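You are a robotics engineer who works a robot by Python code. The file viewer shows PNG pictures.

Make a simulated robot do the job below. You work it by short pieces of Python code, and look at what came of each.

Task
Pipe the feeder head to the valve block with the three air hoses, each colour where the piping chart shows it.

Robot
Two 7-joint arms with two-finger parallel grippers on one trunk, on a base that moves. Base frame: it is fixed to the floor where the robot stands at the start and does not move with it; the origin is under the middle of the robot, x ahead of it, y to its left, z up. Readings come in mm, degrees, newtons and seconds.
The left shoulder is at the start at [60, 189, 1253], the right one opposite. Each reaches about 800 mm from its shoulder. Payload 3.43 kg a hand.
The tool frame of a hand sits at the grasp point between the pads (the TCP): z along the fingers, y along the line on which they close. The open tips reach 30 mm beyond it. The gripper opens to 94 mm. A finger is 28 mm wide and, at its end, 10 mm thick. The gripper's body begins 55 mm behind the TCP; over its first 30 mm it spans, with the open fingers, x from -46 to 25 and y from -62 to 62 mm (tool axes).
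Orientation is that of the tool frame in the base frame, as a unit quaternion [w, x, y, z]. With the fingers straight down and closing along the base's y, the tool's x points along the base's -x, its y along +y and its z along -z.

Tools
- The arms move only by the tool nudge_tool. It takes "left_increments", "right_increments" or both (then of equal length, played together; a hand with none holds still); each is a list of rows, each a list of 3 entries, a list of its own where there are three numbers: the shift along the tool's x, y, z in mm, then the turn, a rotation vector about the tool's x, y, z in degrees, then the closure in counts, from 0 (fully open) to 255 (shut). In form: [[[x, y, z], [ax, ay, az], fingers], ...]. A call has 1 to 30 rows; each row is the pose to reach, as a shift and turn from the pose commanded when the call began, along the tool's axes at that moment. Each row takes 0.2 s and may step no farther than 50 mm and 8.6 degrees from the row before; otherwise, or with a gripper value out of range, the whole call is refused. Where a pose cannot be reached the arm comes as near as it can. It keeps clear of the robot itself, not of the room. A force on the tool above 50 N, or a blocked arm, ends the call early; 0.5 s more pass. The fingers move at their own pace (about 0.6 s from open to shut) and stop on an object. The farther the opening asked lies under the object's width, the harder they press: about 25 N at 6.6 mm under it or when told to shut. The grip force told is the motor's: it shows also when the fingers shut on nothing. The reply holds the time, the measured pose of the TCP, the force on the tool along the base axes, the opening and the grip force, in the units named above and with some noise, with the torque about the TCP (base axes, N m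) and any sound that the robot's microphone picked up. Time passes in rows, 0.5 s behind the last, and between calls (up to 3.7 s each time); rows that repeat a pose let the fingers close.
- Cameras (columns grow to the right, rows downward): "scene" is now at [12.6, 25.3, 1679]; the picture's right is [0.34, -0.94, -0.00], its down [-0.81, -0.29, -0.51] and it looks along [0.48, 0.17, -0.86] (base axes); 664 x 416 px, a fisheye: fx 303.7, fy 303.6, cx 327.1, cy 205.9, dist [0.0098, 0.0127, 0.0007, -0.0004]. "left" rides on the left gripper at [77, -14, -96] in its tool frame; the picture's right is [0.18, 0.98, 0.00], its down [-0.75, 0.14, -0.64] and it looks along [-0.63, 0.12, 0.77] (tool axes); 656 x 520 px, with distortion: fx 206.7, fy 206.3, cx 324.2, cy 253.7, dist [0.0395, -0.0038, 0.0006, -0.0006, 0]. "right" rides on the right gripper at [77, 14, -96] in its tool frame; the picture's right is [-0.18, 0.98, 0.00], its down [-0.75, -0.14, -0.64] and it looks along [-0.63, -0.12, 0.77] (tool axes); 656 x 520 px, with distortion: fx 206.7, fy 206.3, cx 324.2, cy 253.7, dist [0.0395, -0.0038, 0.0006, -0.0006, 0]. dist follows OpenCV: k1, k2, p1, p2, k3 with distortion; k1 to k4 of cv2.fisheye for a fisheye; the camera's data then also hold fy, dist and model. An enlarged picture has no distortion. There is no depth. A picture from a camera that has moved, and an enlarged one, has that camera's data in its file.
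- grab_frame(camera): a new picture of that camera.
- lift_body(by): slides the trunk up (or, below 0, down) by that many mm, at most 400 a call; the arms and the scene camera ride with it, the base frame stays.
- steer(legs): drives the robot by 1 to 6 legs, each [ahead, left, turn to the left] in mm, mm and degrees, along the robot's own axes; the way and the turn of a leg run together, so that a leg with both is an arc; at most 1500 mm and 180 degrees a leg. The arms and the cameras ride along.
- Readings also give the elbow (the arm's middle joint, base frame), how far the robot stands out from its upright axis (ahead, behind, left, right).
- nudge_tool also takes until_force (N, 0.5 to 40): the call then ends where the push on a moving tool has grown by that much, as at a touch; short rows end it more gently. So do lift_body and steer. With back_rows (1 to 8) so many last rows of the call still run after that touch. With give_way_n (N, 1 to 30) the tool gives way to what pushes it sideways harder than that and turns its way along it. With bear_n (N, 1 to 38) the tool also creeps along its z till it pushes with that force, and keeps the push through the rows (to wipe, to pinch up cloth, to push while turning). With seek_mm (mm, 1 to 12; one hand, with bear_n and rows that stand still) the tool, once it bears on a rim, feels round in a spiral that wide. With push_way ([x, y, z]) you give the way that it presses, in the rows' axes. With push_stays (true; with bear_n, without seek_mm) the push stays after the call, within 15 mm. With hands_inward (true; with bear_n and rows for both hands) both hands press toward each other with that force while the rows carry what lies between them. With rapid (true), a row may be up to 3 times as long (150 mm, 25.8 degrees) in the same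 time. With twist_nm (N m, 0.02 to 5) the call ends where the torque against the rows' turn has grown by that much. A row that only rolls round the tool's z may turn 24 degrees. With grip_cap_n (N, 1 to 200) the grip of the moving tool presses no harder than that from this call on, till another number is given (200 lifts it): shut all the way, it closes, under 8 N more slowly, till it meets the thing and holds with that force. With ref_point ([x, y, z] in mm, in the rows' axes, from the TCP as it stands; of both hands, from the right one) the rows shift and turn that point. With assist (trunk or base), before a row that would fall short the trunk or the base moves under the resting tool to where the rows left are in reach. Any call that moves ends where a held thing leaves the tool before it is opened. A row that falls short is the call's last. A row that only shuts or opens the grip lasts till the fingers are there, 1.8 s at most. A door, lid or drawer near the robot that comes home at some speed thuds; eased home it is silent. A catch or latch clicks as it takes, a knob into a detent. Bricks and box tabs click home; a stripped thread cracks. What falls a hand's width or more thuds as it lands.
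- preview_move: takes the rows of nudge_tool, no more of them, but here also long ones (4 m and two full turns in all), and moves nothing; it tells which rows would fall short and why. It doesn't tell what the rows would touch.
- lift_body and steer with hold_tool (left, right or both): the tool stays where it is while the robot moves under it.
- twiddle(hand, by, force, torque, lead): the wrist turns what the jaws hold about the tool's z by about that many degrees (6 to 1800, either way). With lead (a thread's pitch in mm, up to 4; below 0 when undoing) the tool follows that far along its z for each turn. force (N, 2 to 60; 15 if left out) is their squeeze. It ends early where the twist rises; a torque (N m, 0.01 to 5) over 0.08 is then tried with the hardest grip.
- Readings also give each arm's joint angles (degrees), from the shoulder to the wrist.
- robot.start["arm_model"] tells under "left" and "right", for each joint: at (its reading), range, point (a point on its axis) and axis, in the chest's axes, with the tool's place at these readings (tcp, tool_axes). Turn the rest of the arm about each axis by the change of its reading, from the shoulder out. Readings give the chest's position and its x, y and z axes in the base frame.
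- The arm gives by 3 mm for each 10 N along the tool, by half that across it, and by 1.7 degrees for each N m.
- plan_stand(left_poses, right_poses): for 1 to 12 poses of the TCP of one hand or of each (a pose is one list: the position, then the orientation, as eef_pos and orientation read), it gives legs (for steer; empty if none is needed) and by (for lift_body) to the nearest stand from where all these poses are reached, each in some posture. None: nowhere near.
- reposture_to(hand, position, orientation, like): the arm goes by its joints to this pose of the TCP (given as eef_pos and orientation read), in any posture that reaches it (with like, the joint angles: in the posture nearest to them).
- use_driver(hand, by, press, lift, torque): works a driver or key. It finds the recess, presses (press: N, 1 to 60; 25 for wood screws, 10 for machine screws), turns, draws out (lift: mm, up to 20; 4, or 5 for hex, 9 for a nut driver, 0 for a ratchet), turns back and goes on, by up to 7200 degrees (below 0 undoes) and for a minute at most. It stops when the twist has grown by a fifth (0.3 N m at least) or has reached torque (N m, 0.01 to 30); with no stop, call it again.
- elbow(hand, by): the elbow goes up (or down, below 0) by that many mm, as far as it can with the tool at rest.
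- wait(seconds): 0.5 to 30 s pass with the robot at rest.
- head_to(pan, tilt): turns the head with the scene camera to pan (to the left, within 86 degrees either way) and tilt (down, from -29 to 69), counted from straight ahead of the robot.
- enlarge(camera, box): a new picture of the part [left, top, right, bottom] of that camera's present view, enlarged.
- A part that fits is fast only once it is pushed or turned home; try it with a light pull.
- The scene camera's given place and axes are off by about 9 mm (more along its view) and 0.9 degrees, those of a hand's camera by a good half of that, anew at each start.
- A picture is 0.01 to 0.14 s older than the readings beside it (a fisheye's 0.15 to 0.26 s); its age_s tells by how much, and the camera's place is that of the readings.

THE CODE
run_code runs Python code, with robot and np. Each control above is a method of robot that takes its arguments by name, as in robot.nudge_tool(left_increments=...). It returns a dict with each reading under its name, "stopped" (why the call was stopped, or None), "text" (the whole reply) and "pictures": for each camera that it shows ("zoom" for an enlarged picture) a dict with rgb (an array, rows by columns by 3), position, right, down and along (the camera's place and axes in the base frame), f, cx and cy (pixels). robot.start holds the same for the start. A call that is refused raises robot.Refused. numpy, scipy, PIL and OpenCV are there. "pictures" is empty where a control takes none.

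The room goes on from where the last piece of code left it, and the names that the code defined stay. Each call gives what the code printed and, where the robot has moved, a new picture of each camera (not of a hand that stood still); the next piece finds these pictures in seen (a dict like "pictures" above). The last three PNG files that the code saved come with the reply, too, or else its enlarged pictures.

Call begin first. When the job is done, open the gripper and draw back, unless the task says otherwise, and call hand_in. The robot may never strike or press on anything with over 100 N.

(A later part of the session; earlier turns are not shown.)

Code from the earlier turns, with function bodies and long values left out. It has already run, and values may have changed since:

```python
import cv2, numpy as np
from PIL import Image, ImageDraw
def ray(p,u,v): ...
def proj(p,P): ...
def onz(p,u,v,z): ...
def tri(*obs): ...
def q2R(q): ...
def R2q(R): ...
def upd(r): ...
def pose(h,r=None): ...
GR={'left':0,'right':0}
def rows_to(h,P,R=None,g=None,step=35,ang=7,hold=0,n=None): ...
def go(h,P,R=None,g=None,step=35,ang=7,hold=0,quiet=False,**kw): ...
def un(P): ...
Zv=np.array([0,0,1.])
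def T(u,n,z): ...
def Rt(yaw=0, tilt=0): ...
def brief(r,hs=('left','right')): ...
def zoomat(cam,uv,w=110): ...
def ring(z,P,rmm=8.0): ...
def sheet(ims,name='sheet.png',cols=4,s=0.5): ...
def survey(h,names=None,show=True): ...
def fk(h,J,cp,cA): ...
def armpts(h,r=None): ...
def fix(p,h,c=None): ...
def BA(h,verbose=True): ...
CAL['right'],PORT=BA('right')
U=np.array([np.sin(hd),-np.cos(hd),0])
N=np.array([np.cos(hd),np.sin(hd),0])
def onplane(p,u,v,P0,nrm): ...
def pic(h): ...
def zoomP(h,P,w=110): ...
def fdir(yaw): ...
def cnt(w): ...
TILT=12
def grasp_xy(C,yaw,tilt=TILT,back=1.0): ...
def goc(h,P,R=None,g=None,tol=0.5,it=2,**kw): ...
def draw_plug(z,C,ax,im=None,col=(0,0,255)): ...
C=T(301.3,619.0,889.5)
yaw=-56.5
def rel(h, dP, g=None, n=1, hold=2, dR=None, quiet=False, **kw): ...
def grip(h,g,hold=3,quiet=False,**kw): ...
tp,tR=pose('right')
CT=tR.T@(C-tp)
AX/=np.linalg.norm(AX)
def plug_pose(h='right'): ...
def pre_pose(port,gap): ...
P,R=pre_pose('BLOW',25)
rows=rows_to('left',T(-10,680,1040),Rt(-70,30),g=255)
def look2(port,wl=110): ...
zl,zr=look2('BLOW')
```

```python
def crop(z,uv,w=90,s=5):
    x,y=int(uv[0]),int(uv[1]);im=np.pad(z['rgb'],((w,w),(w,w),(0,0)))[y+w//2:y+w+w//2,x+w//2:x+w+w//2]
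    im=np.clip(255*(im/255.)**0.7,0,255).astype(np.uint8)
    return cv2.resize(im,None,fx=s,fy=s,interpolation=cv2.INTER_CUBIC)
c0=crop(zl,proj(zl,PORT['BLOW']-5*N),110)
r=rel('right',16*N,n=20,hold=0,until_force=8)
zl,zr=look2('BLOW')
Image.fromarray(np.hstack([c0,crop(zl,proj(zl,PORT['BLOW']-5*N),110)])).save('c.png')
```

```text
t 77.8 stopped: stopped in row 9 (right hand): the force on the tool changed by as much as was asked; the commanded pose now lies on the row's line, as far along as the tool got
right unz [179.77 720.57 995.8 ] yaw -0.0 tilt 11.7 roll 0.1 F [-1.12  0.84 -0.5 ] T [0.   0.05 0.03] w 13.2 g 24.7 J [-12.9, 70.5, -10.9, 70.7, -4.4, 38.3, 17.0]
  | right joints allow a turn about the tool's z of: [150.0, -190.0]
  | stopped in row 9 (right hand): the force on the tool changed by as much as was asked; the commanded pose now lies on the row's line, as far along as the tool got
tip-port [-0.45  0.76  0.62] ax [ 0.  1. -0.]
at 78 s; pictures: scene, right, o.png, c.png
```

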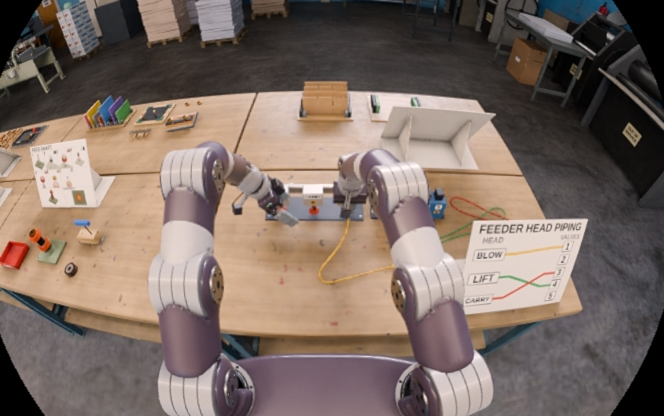

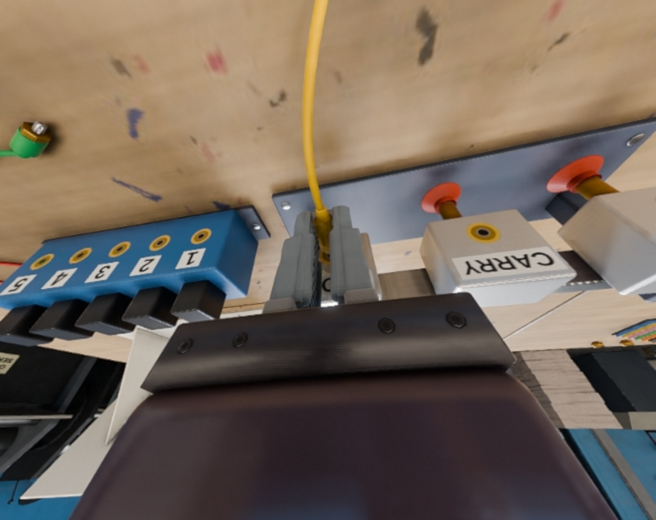

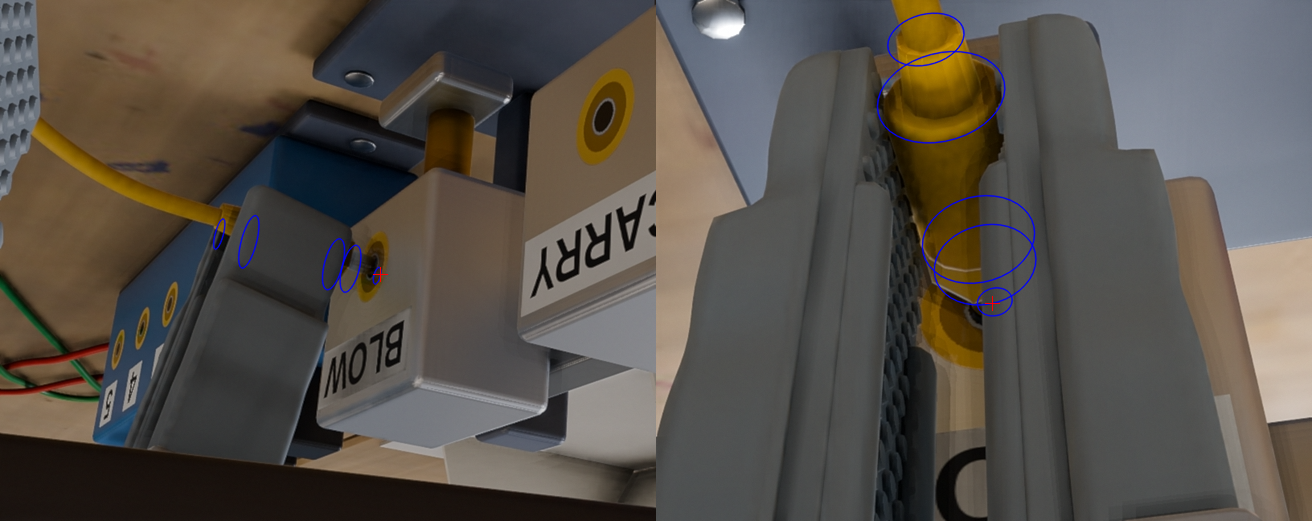

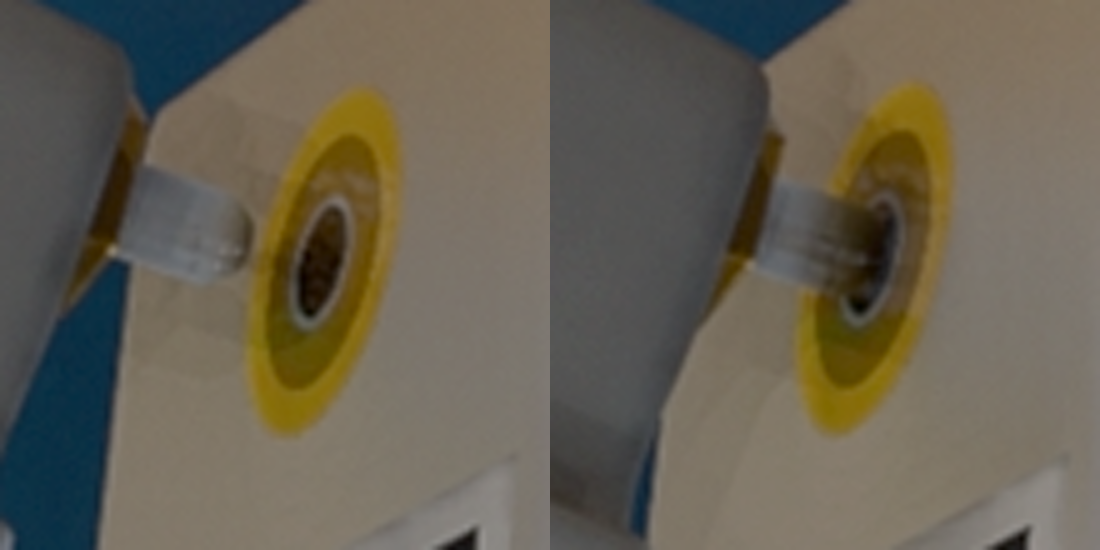

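```python
def seek(h='right',force=15,mm=3,n=5):
    p,R=pose(h)
    r=upd(robot.nudge_tool(**{h+'_increments':[[[0,0,0],[0,0,0],GR[h]]]*n},bear_n=force,seek_mm=mm,push_way=list(map(float,R.T@N))))
    brief(r,(h,));return r
r=seek()
zl,zr=look2('BLOW')
Image.fromarray(crop(zl,proj(zl,PORT['BLOW']-5*N),110)).save('c.png')
```

```text
t 81.1 stopped: stopped in row 5 (right hand): it sank and bears again, or is held from two sides; the commanded pose is now the measured one
right unz [178.83 729.86 996.4 ] yaw -0.2 tilt 8.9 roll 0.5 F [ 0.49 -4.93  2.  ] T [-0.04  0.01  0.  ] w 13.2 g 24.9 J [-12.2, 75.3, -12.6, 61.7, -2.1, 46.7, 14.7]
  | right joints allow a turn about the tool's z of: [150.0, -180.0]
  | the right tool went since the first touch: [5.8, 5.3, 1.7]
  | heard: snap
  | stopped in row 5 (right hand): it sank and bears again, or is held from two sides; the commanded pose is now the measured one
tip-port [-1.48  8.85 -0.39] ax [ 0.    1.   -0.05]
at 81 s; pictures: scene, right, o.png, c.png
```

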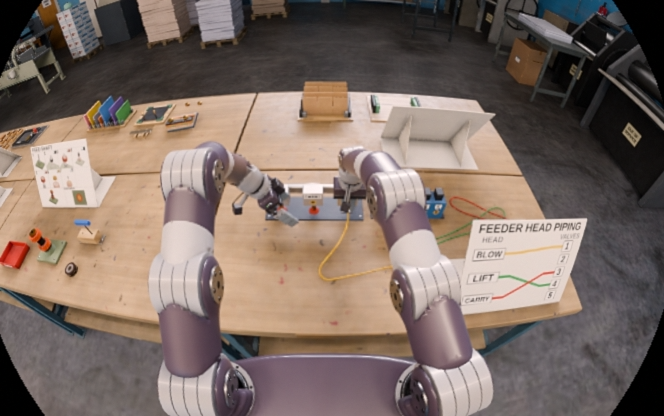

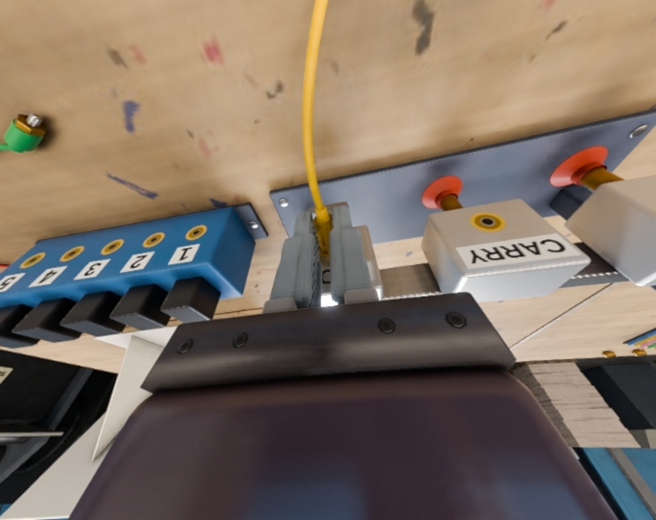

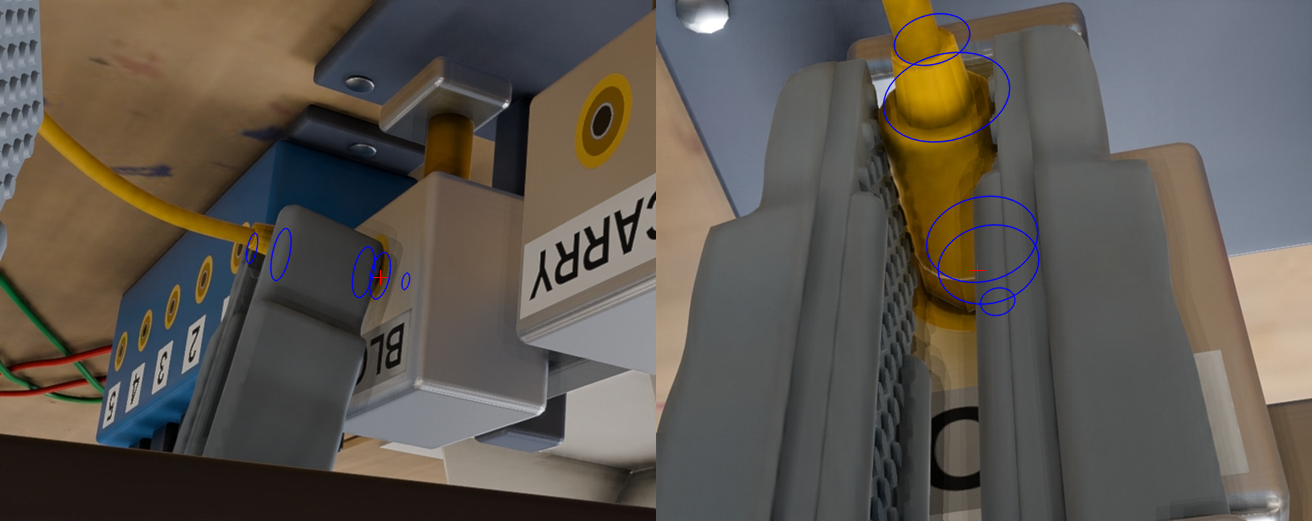

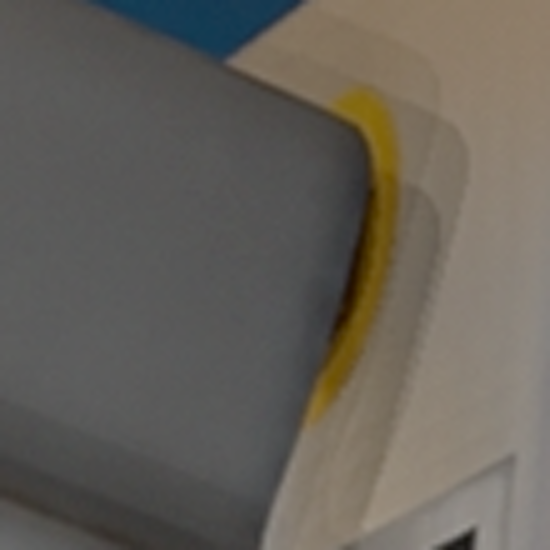

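```python
def pulltest(h='right',lim=3.5):
    p0=pose(h)[0]
    for i in range(8):
        r=rel(h,-0.6*N,hold=3,quiet=True);F=un(np.array(r[h+'_force']));d=un(pose(h)[0]-p0)
        print(i,d,F,[l for l in r['text'].split('\n') if 'heard' in l])
        if F[1]>lim or d[1]<-4: break
pulltest()
```

```text
0 [ 0.01 -0.14  0.  ] [ 1.55 -1.88  0.2 ] []
1 [ 0.02 -0.28 -0.1 ] [1.58 0.75 0.7 ] []
2 [ 0.02 -0.28 -0.1 ] [-0.89  1.57  0.5 ] []
3 [ 0.02 -0.28 -0.2 ] [0.67 4.58 0.5 ] []
at 85 s; pictures: scene
```

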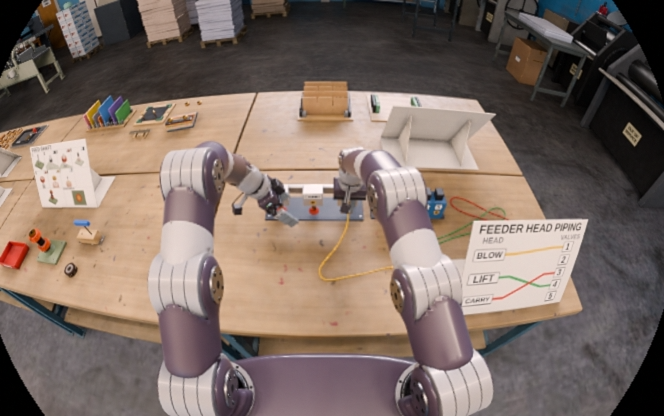

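```python
def release(h='right',w=28,up=45):
    rel(h,1.0*N,quiet=True)
    grip(h,cnt(w),quiet=True)
    rel(h,-4*N+6*Zv,n=2,hold=0,quiet=True)
    return rel(h,-25*N+up*Zv,n=4,hold=1)
r=release()
zl=zoomP('left',PORT['BLOW']-15*N)
Image.fromarray(crop(zl,proj(zl,PORT['BLOW']-15*N),200,3)).save('c.png')
```

```text
t 89.1 stopped: None
right unz [ 180.37  702.04 1047.5 ] yaw -0.2 tilt 8.8 roll 0.6 F [-0.11  0.49 -0.6 ] T [-0.01 -0.02  0.01] w 27.7 g 0.0 J [-12.9, 62.7, -11.1, 75.3, -2.2, 44.4, 15.5]
  | right joints allow a turn about the tool's z of: [150.0, -180.0]
at 89 s; pictures: scene, right, c.png
```

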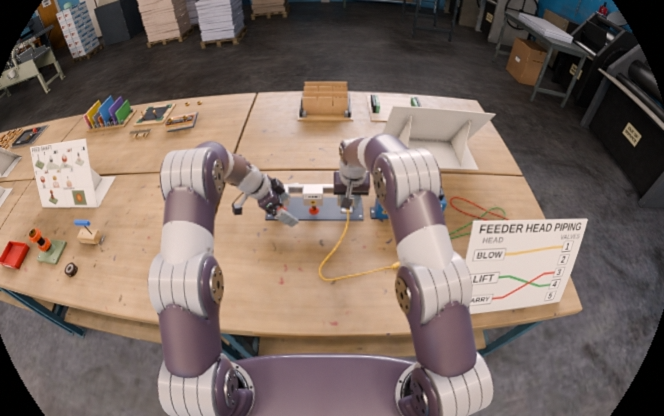

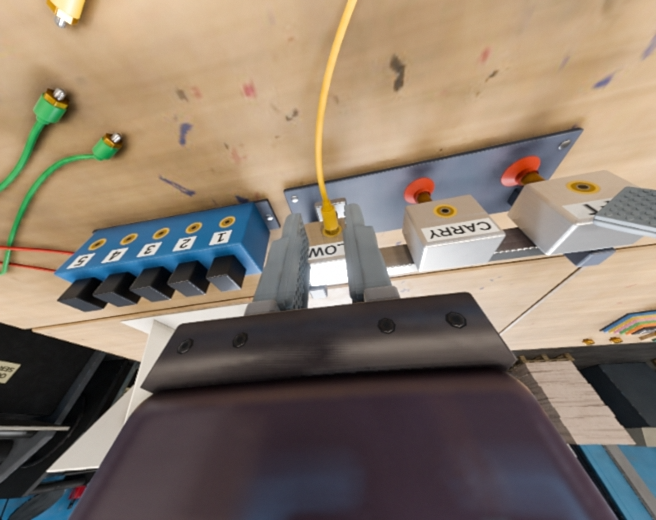

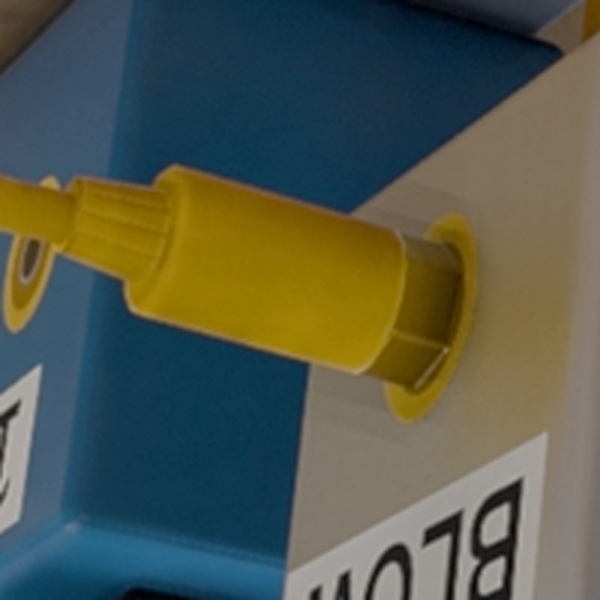

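```python
r=go('right',T(250,640,1050),Rt(-30,12),quiet=True)
r=go('right',T(325,585,975),Rt(-62,12),g=cnt(32),hold=3)
def topview(p,c,half=80,zp=889.5,sc=4):
    us=np.arange(-half,half,1/sc)+c[0];ns=(np.arange(half,-half,-1/sc))+c[1]
    uu,nn=np.meshgrid(us,ns);P=uu.reshape(-1,1)*U+nn.reshape(-1,1)*N+zp*Zv
    uv=proj(p,P).astype(np.float32);uv[(P-p['position'])@p['along']<1]=-10;uv=uv.reshape(len(ns),len(us),2)
    im=cv2.remap(p['rgb'],uv[...,0],uv[...,1],cv2.INTER_CUBIC)
    st=20 if half<=100 else 50 if half<=250 else 100
    for a in range(int(np.ceil(us[0]/st))*st,int(us[-1])+1,st):
        x=int((a-us[0])*sc);cv2.line(im,(x,0),(x,8),(255,255,255),1);cv2.putText(im,str(a),(x-14,22),0,0.4,(255,255,255),1)
        for b in range(int(np.ceil(ns[-1]/st))*st,int(ns[0])+1,st):
            y=int((ns[0]-b)*sc);cv2.drawMarker(im,(x,y),(255,255,255),0,5,1)
    for b in range(int(np.ceil(ns[-1]/st))*st,int(ns[0])+1,st):
        cv2.putText(im,str(b),(2,int((ns[0]-b)*sc)+4),0,0.4,(255,255,255),1)
    return im
z=zoomP('right',T(326,585,889.5),160)
Image.fromarray(z['rgb']).save('o.png')
```

```text
t 92.2 stopped: None
right unz [323.86 585.43 972.9 ] yaw -62.3 tilt 11.9 roll -0.1 F [-0.08 -0.86 -0.9 ] T [0.01 0.   0.01] w 32.0 g 0.0 J [-2.0, 49.7, 4.4, 103.2, -32.3, 20.7, 95.4]
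  | right joints allow a turn about the tool's z of: [80.0, -260.0]
at 92 s; pictures: scene, right, o.png
```

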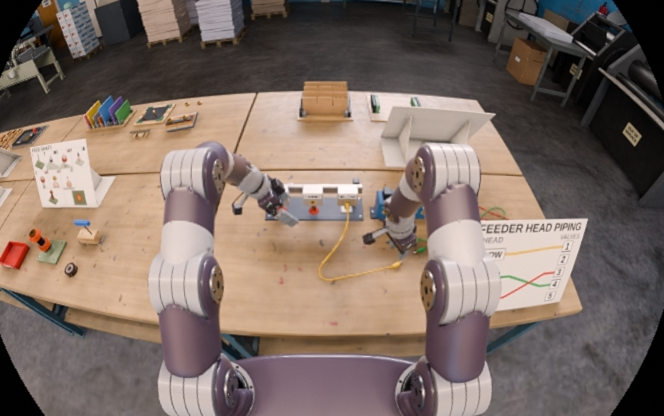

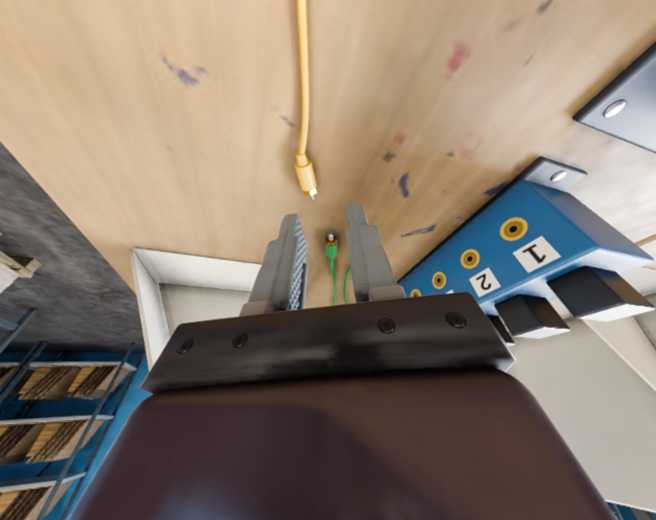

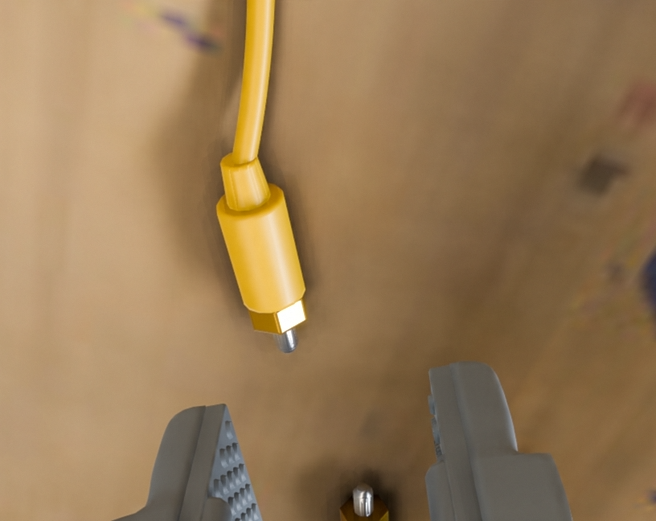

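```python
def plug_from(z,back,tip,zp=889.5):
    b=onz(z,*back,zp);t=onz(z,*tip,zp);d=t-b;L=np.linalg.norm(d);d/=L
    yaw=np.degrees(np.arctan2(-d@U,d@N));C=(b+t)/2-3.3*d
    print('plug',un(C),'yaw %.1f L %.1f'%(yaw,L));return C,yaw
def hover(C,yaw,h='right',tilt=TILT,zt=925,w=30):
    G=grasp_xy(C,yaw,tilt);G[2]=zt
    r=go(h,G,Rt(yaw,tilt),g=cnt(w),step=15,hold=3)
    z=zoomP(h,C,130);Image.fromarray(draw_plug(z,C,fdir(yaw))).save('o.png');return z
C,yaw=plug_from(z,(239,162),(290,350))
z=hover(C,yaw)
```

```text
plug [327.93 571.77 889.5 ] yaw -63.0 L 43.7
t 93.7 stopped: None
right unz [323.18 568.02 927.1 ] yaw -63.0 tilt 12.0 roll 0.0 F [ 0.01 -0.14  0.3 ] T [ 0.02 -0.01 -0.02] w 30.1 g 0.0 J [-2.4, 52.1, 11.8, 100.4, -46.6, 15.3, 111.4]
  | right joints allow a turn about the tool's z of: [70.0, -280.0]
at 94 s; pictures: scene, right, o.png
```

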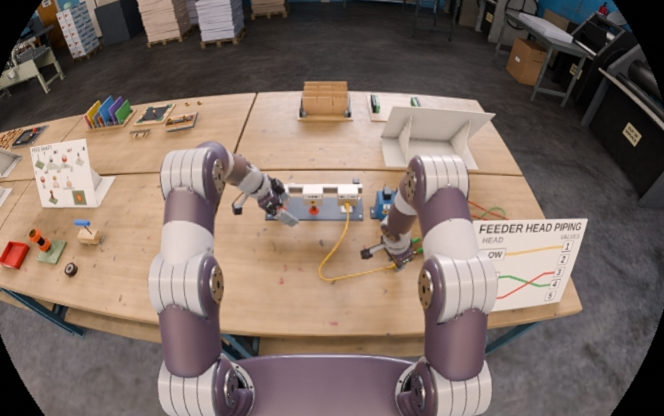

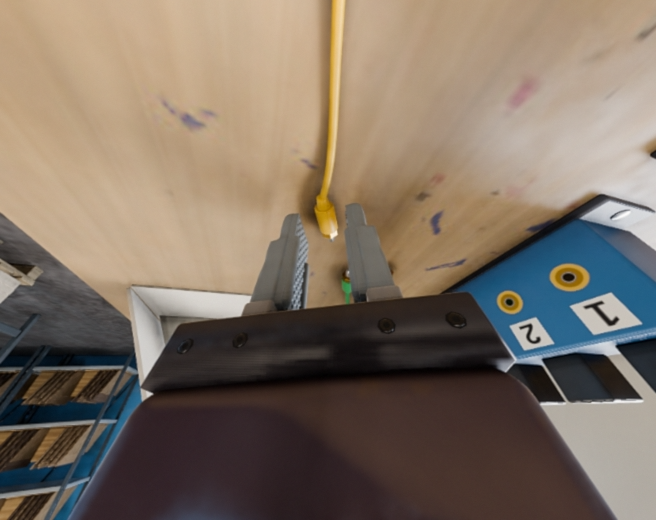

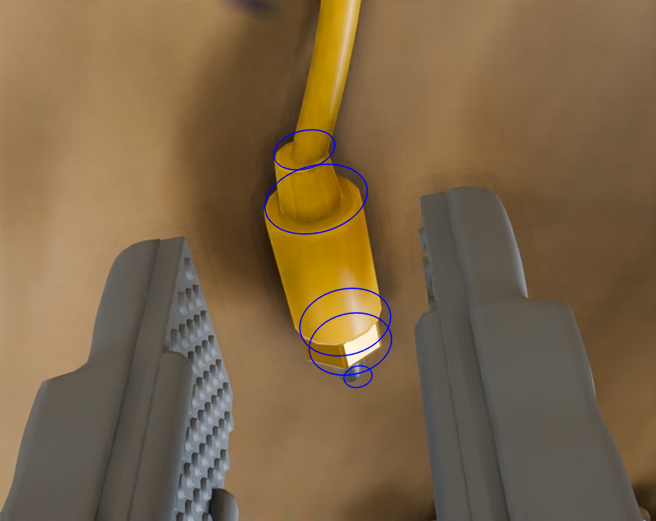

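```python
def pick(C,yaw,h='right',tilt=TILT,back=1.0):
    global CT,AX
    G=grasp_xy(C,yaw,tilt,back);p=pose(h)[0];d=G-p;d[2]=0
    zt=912.7+ (30*np.cos(np.radians(tilt))+14*abs(np.sin(np.radians(tilt)))-32.26)
    r=rel(h,0.5*d+(zt+4-p[2])*Zv,n=3,hold=1,quiet=True)
    r=rel(h,-9*Zv,n=9,hold=0,until_force=2.5)
    r=rel(h,0.6*Zv,g=cnt(19),hold=2,quiet=True)
    r=grip(h,255)
    tp,tR=pose(h)
    CT=tR.T@(C-tp);print('CT',CT);CT[1]=0;AX=tR.T@fdir(yaw);AX[1]=0;AX/=np.linalg.norm(AX)
    return r
r=pick(C,yaw)
if 11<r['right_gripper_width']<16:
    r=rel('right',[0,0,40],n=4,hold=0,quiet=True)
    P,R=pre_pose('1',25)
    r=go('right',P,R,step=15,ang=5,hold=2)
    r=go('left',T(110,650,1030),Rt(-65,25),hold=2)
    zl,zr=look2('1')
```

```text
t 96.2 stopped: stopped in row 6 (right hand): the force on the tool changed by as much as was asked; the commanded pose now lies on the row's line, as far along as the tool got
right unz [321.24 570.36 912.1 ] yaw -63.0 tilt 12.0 roll 0.0 F [ 1.03  0.43 -0.1 ] T [ 0.02 -0.03 -0.01] w 30.1 g 0.1 J [-2.5, 53.6, 13.5, 98.1, -49.0, 14.7, 114.0]
  | right joints allow a turn about the tool's z of: [80.0, -290.0]
  | stopped in row 6 (right hand): the force on the tool changed by as much as was asked; the commanded pose now lies on the row's line, as far along as the tool got
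t 98.4 stopped: None
right unz [321.82 568.13 913.8 ] yaw -62.9 tilt 12.1 roll -0.1 F [-0.21 -1.01 -0.1 ] T [-0.03 -0.    0.03] w 12.9 g 24.9 J [-2.6, 53.6, 13.3, 98.3, -48.6, 14.8, 113.5]
  | right joints allow a turn about the tool's z of: [80.0, -290.0]
CT [-1.85  0.5  25.24]
t 100.5 stopped: stopped in row 2 (right hand): the held thing left the tool; the commanded pose is now the measured one
right unz [322.68 570.04 953.  ] yaw -61.6 tilt 12.0 roll -0.3 F [-0.83 -0.34  0.4 ] T [0.01 0.02 0.  ] w 0.0 g 19.1 J [-2.5, 48.9, 9.4, 103.2, -39.7, 17.3, 103.0]
  | right joints allow a turn about the tool's z of: [80.0, -270.0]
  | stopped in row 2 (right hand): the held thing left the tool; the commanded pose is now the measured one
t 102.0 stopped: None
left unz [ 112.63  648.56 1029.8 ] yaw -64.9 tilt 25.3 roll 0.3 F [-0.44  0.25 -0.7 ] T [ 0.   -0.01 -0.05] w 94.0 g 0.1 J [-13.7, 52.3, 0.8, 88.2, 43.0, 29.3, -88.4]
  | left joints allow a turn about the tool's z of: [80.0, -260.0]
tip-port [  43.1  -167.11    3.72] ax [ 0.88  0.48 -0.  ]
at 102 s; pictures: scene, right, left, o.png
```

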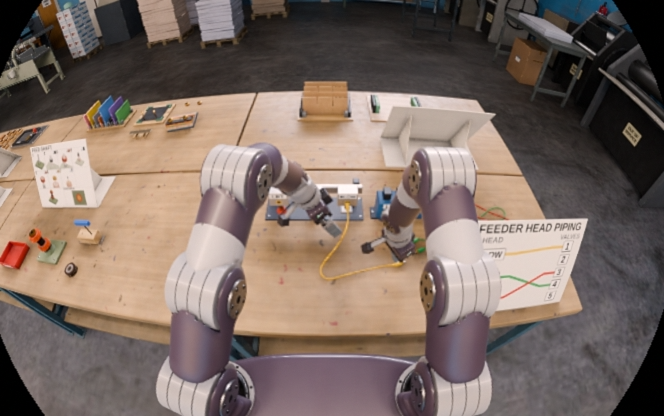

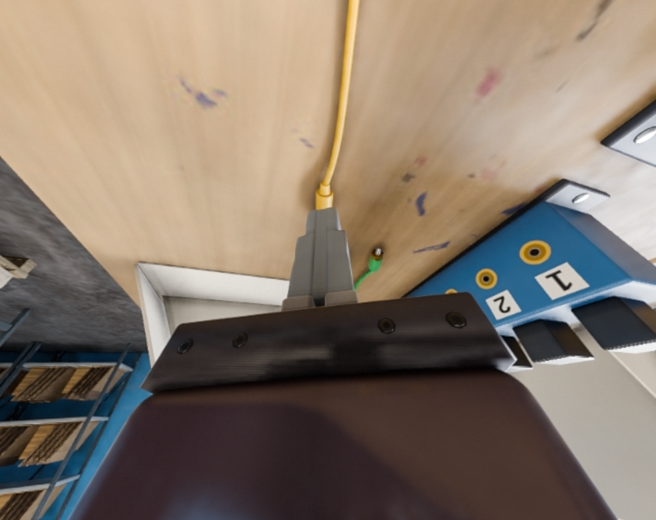

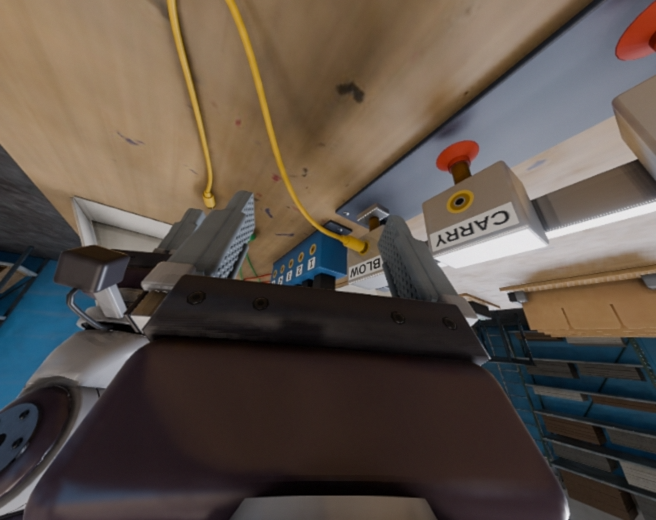

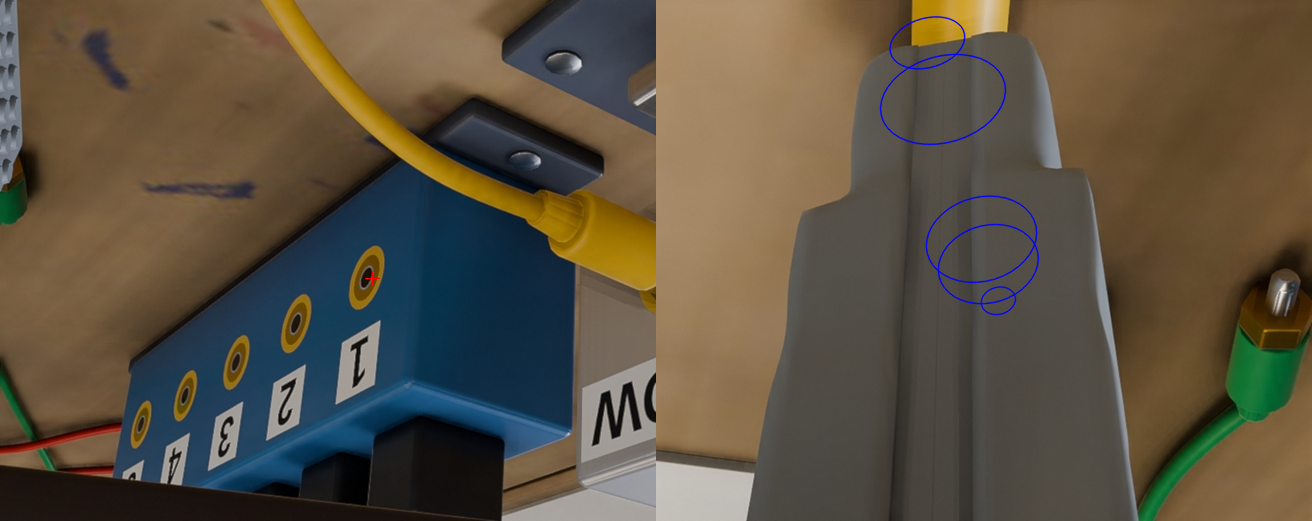

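```python
r=go('left',T(40,650,1040),Rt(-65,25),quiet=True)
r=go('right',T(322,570,965),Rt(-62,6),g=cnt(32),hold=3)
z=zoomP('right',T(326,570,889),130);Image.fromarray(z['rgb']).save('o.png')
zl=zoomP('left',T(326,570,889),110);Image.fromarray(crop(zl,proj(zl,T(326,570,889)),200,3)).save('c.png')
```

```text
t 104.7 stopped: None
right unz [321.23 571.56 966.1 ] yaw -62.2 tilt 6.0 roll 0.3 F [-0.88 -0.56 -0.6 ] T [-0.    0.03  0.02] w 32.0 g 0.1 J [0.2, 50.2, 3.3, 105.4, -16.3, 18.7, 78.2]
  | right joints allow a turn about the tool's z of: [90.0, -250.0]
at 105 s; pictures: scene, right, left, o.png, c.png
```

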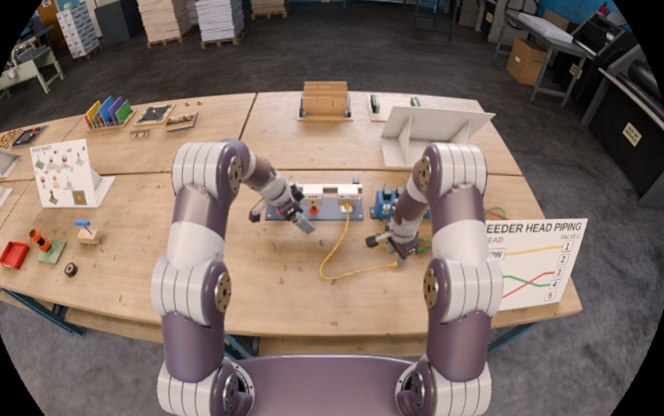

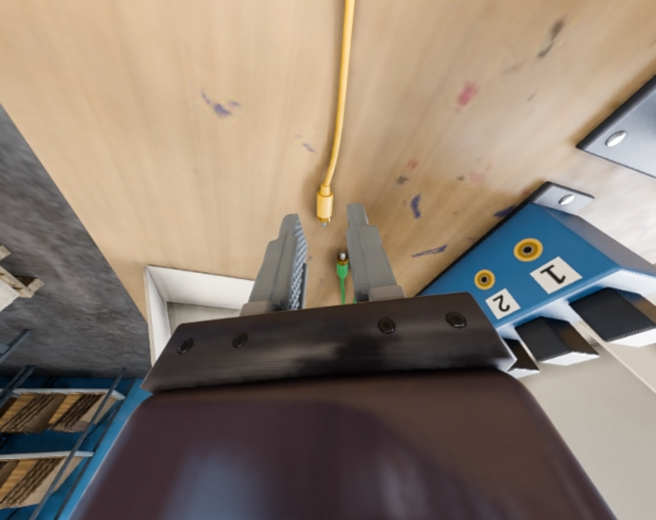

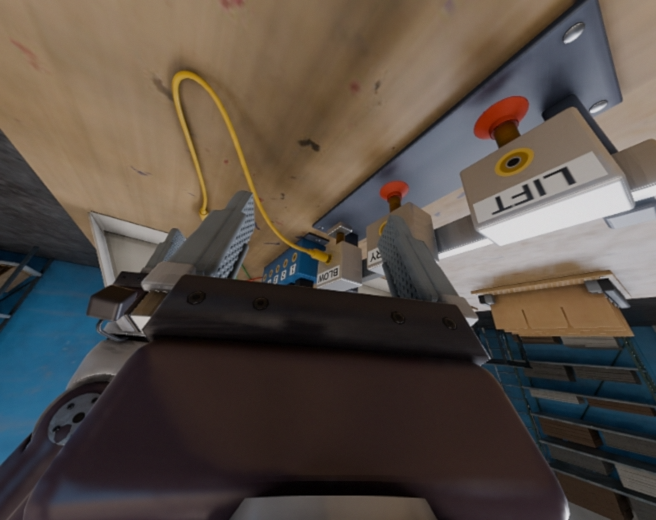

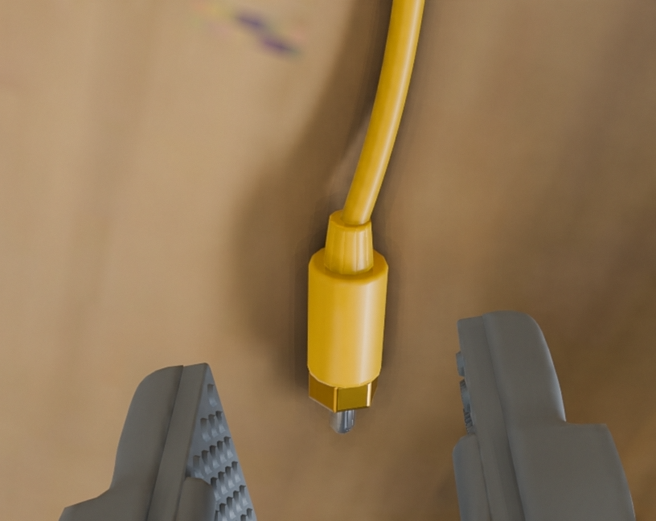

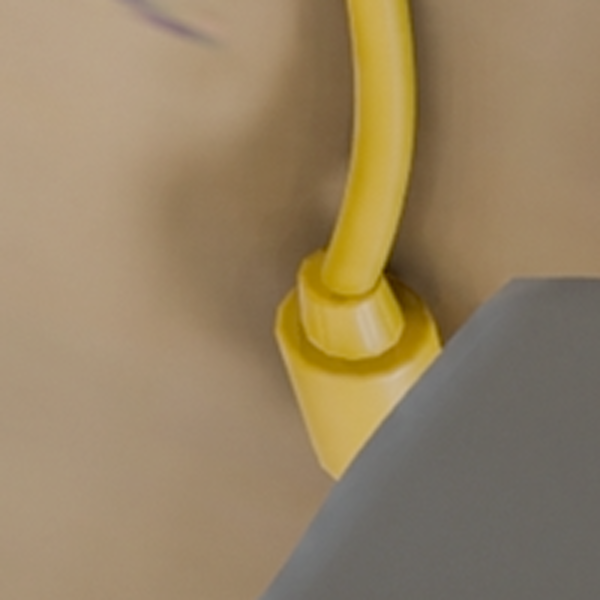

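```python
TILT=6
C,yaw=plug_from(z,(351,219),(343,431),zp=888.5)
z=hover(C,yaw,tilt=TILT)
def pick(C,yaw,h='right',tilt=6,back=1.0):
    global CT,AX
    G=grasp_xy(C,yaw,tilt,back);p=pose(h)[0];d=G-p;d[2]=0
    r=rel(h,0.4*d+(915-p[2])*Zv,n=3,hold=1,quiet=True)
    r=rel(h,-9*Zv,n=9,hold=0,until_force=2.5)
    r=rel(h,-0.3*Zv,g=cnt(19),hold=2,quiet=True)
    r=grip(h,255)
    tp,tR=pose(h)
    CT=tR.T@(C-tp);print('CT',CT);CT[1]=0;AX=tR.T@fdir(yaw);AX[1]=0;AX/=np.linalg.norm(AX)
    za=zoomP(h,C,110)
    r=rel(h,[0,0,12],n=4,hold=3)
    Cp,ax=plug_pose(h);zb=zoomP(h,Cp,110)
    Image.fromarray(np.hstack([za['rgb'],draw_plug(zb,Cp,ax)])).save('p.png')
    return r
r=pick(C,yaw)
```

```text
plug [335.91 576.58 888.5 ] yaw -74.7 L 44.8
t 106.0 stopped: None
right unz [333.15 575.38 924.7 ] yaw -74.6 tilt 6.2 roll -0.3 F [-0.79  0.16 -1.  ] T [ 0.    0.   -0.03] w 29.8 g 0.0 J [1.4, 56.7, 5.1, 99.3, -19.4, 18.4, 92.6]
  | right joints allow a turn about the tool's z of: [80.0, -260.0]
t 108.9 stopped: stopped in row 6 (right hand): the force on the tool changed by as much as was asked; the commanded pose now lies on the row's line, as far along as the tool got
right unz [332.55 575.77 911.1 ] yaw -74.6 tilt 6.2 roll -0.3 F [0.4  0.31 0.6 ] T [ 0.01  0.01 -0.01] w 29.8 g 0.1 J [1.3, 58.6, 5.7, 97.6, -20.3, 17.5, 93.7]
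  | right joints allow a turn about the tool's z of: [80.0, -260.0]
  | stopped in row 6 (right hand): the force on the tool changed by as much as was asked; the commanded pose now lies on the row's line, as far along as the tool got
t 111.1 stopped: None
right unz [331.5  574.56 913.3 ] yaw -74.5 tilt 6.2 roll -0.3 F [0.21 0.09 3.  ] T [ 0.06 -0.    0.  ] w 13.2 g 25.3 J [1.3, 58.6, 5.8, 97.7, -20.4, 17.5, 93.6]
  | right joints allow a turn about the tool's z of: [80.0, -260.0]
CT [-2.08  0.9  25.17]
t 112.6 stopped: None
right unz [332.57 574.56 922.8 ] yaw -74.7 tilt 6.1 roll -0.3 F [-0.7  -0.19 -0.4 ] T [ 0.02 -0.01 -0.02] w 13.2 g 24.8 J [1.4, 56.8, 5.4, 98.7, -19.2, 18.5, 92.4]
  | right joints allow a turn about the tool's z of: [80.0, -260.0]
at 113 s; pictures: scene, right, o.png, p.png
```

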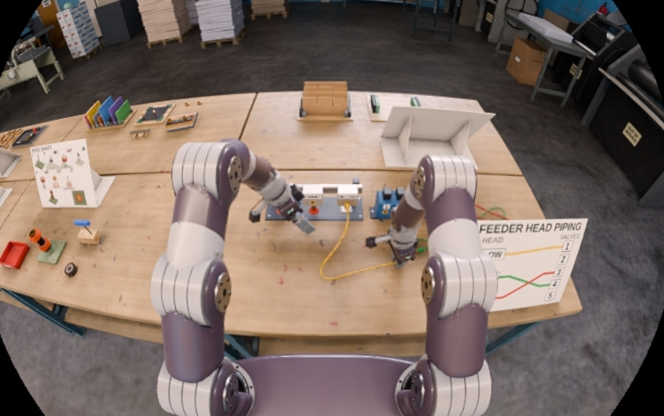

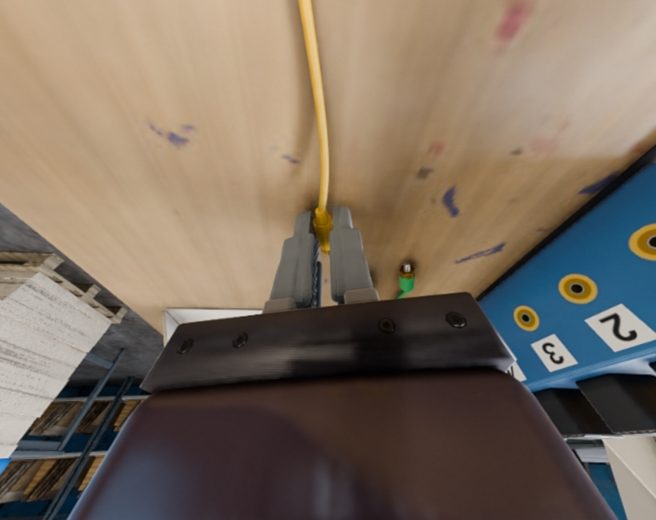

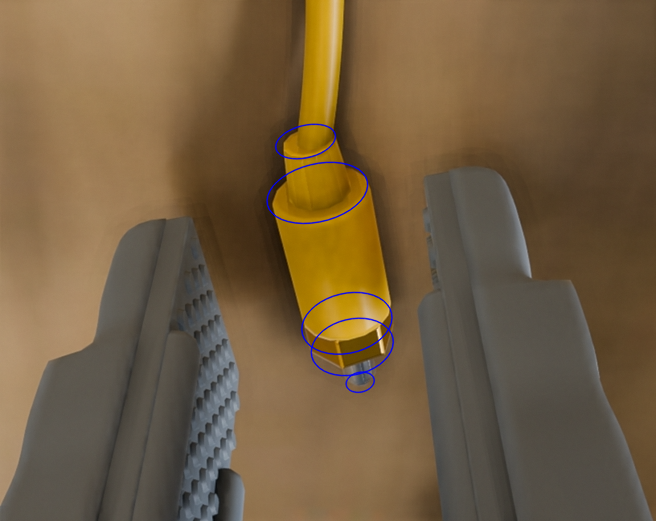

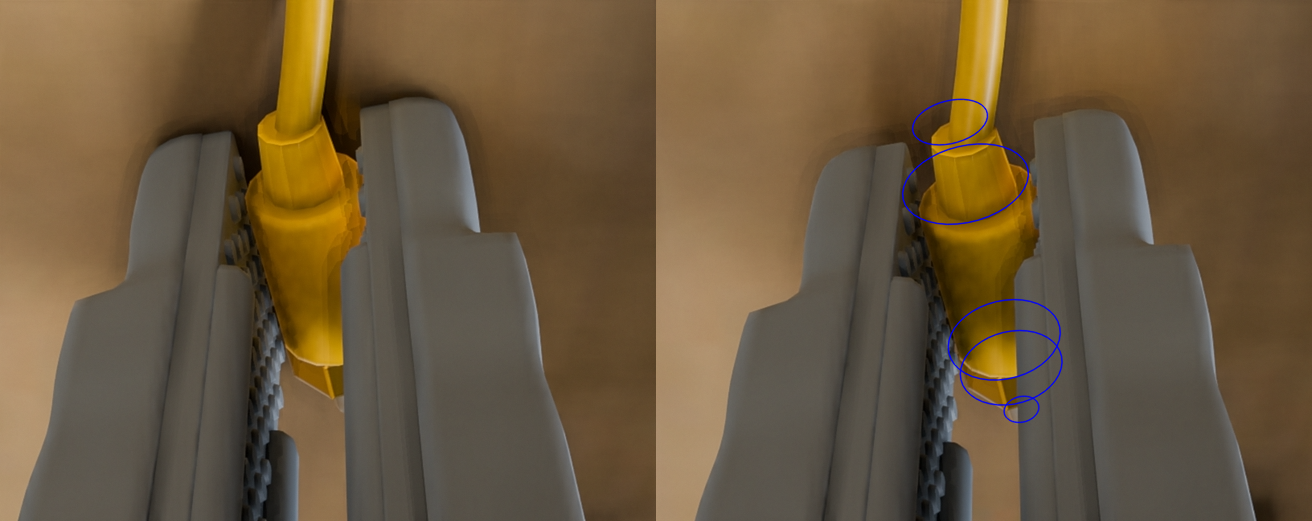

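```python
r=rel('right',[0,0,25],n=4,hold=0,quiet=True)
P,R=pre_pose('1',25)
print(robot.preview_move(right_increments=rows_to('right',P+35*N,R))['text'])
r=go('right',P,R,step=10,ang=4,hold=2)
if r['right_gripper_width']>10:
    r=go('left',T(130,655,1025),Rt(-68,25),hold=3,quiet=True)
    zl,zr=look2('1')
```

```text
every row is in reach
t 118.3 stopped: None
right unz [312.32 695.7  952.  ] yaw -0.0 tilt 6.5 roll 0.0 F [-0.34 -0.24 -0.4 ] T [ 0.    0.   -0.02] w 13.2 g 24.7 J [1.4, 69.1, -4.1, 73.3, 0.0, 35.0, -0.3]
  | right joints allow a turn about the tool's z of: [170.0, -170.0]
tip-port [  2.46 -24.84   1.12] ax [0. 1. 0.]
at 120 s; pictures: scene, right, left, o.png
```

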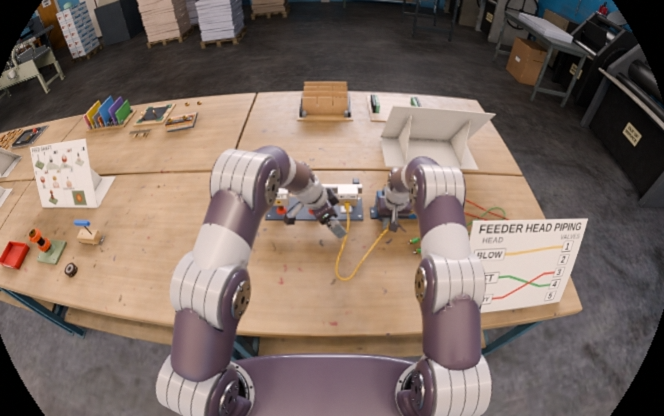

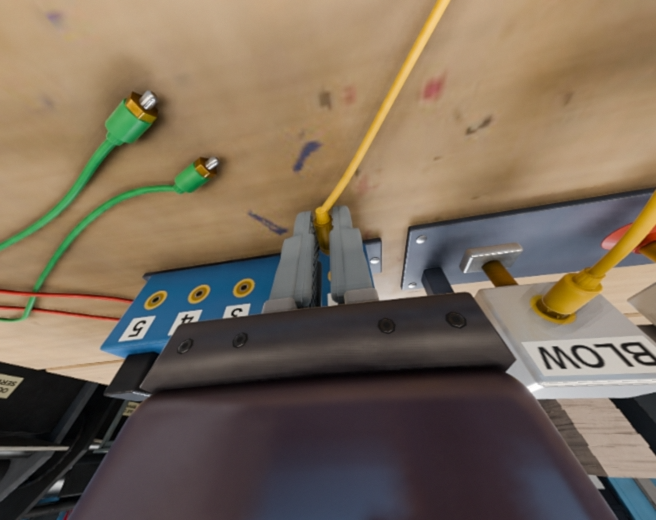

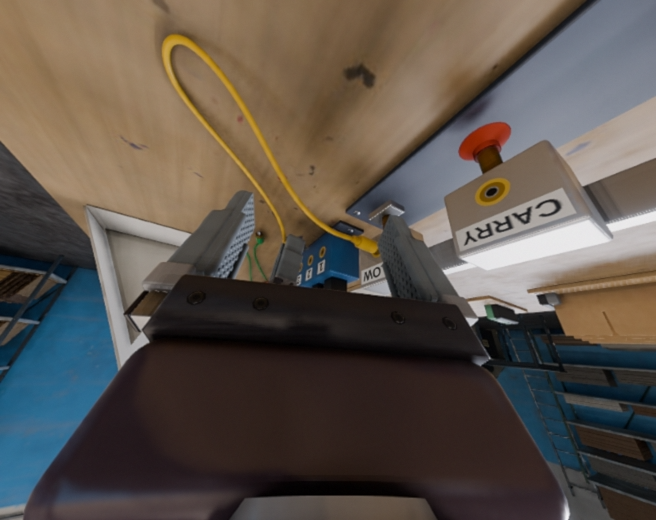

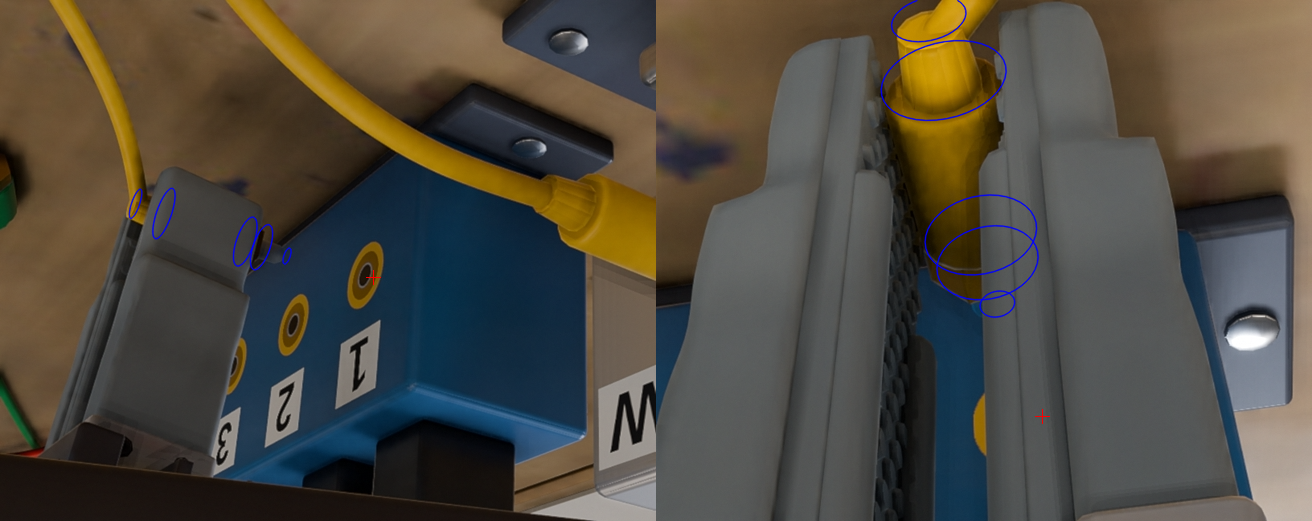

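```python
def tip_err(port,h='right'):
    Cp,ax=plug_pose(h);return Cp+27*ax-PORT[port]
def approach(port,gap=4,off=(0,0),gain=0.7,h='right'):
    e=un(tip_err(port,h))
    return rel(h,T(-gain*(e[0]-off[0]),-gap-e[1],-gain*(e[2]-off[1])),n=max(2,int(abs(gap+e[1])/4)),hold=3,until_force=6)
r=approach('1',off=(0,0))
zl,zr=look2('1');Image.fromarray(crop(zl,proj(zl,PORT['1']-5*N),110)).save('c.png')
```

```text
t 122.1 stopped: None
right unz [309.47 717.9  950.2 ] yaw -0.2 tilt 6.5 roll -0.1 F [-0.13 -0.15  0.4 ] T [ 0.   -0.03 -0.03] w 13.2 g 25.2 J [1.1, 74.0, -6.2, 65.3, -0.1, 40.2, 0.0]
  | right joints allow a turn about the tool's z of: [170.0, -170.0]
tip-port [-0.3  -3.77  1.02] ax [0. 1. 0.]
at 122 s; pictures: scene, right, o.png, c.png
```

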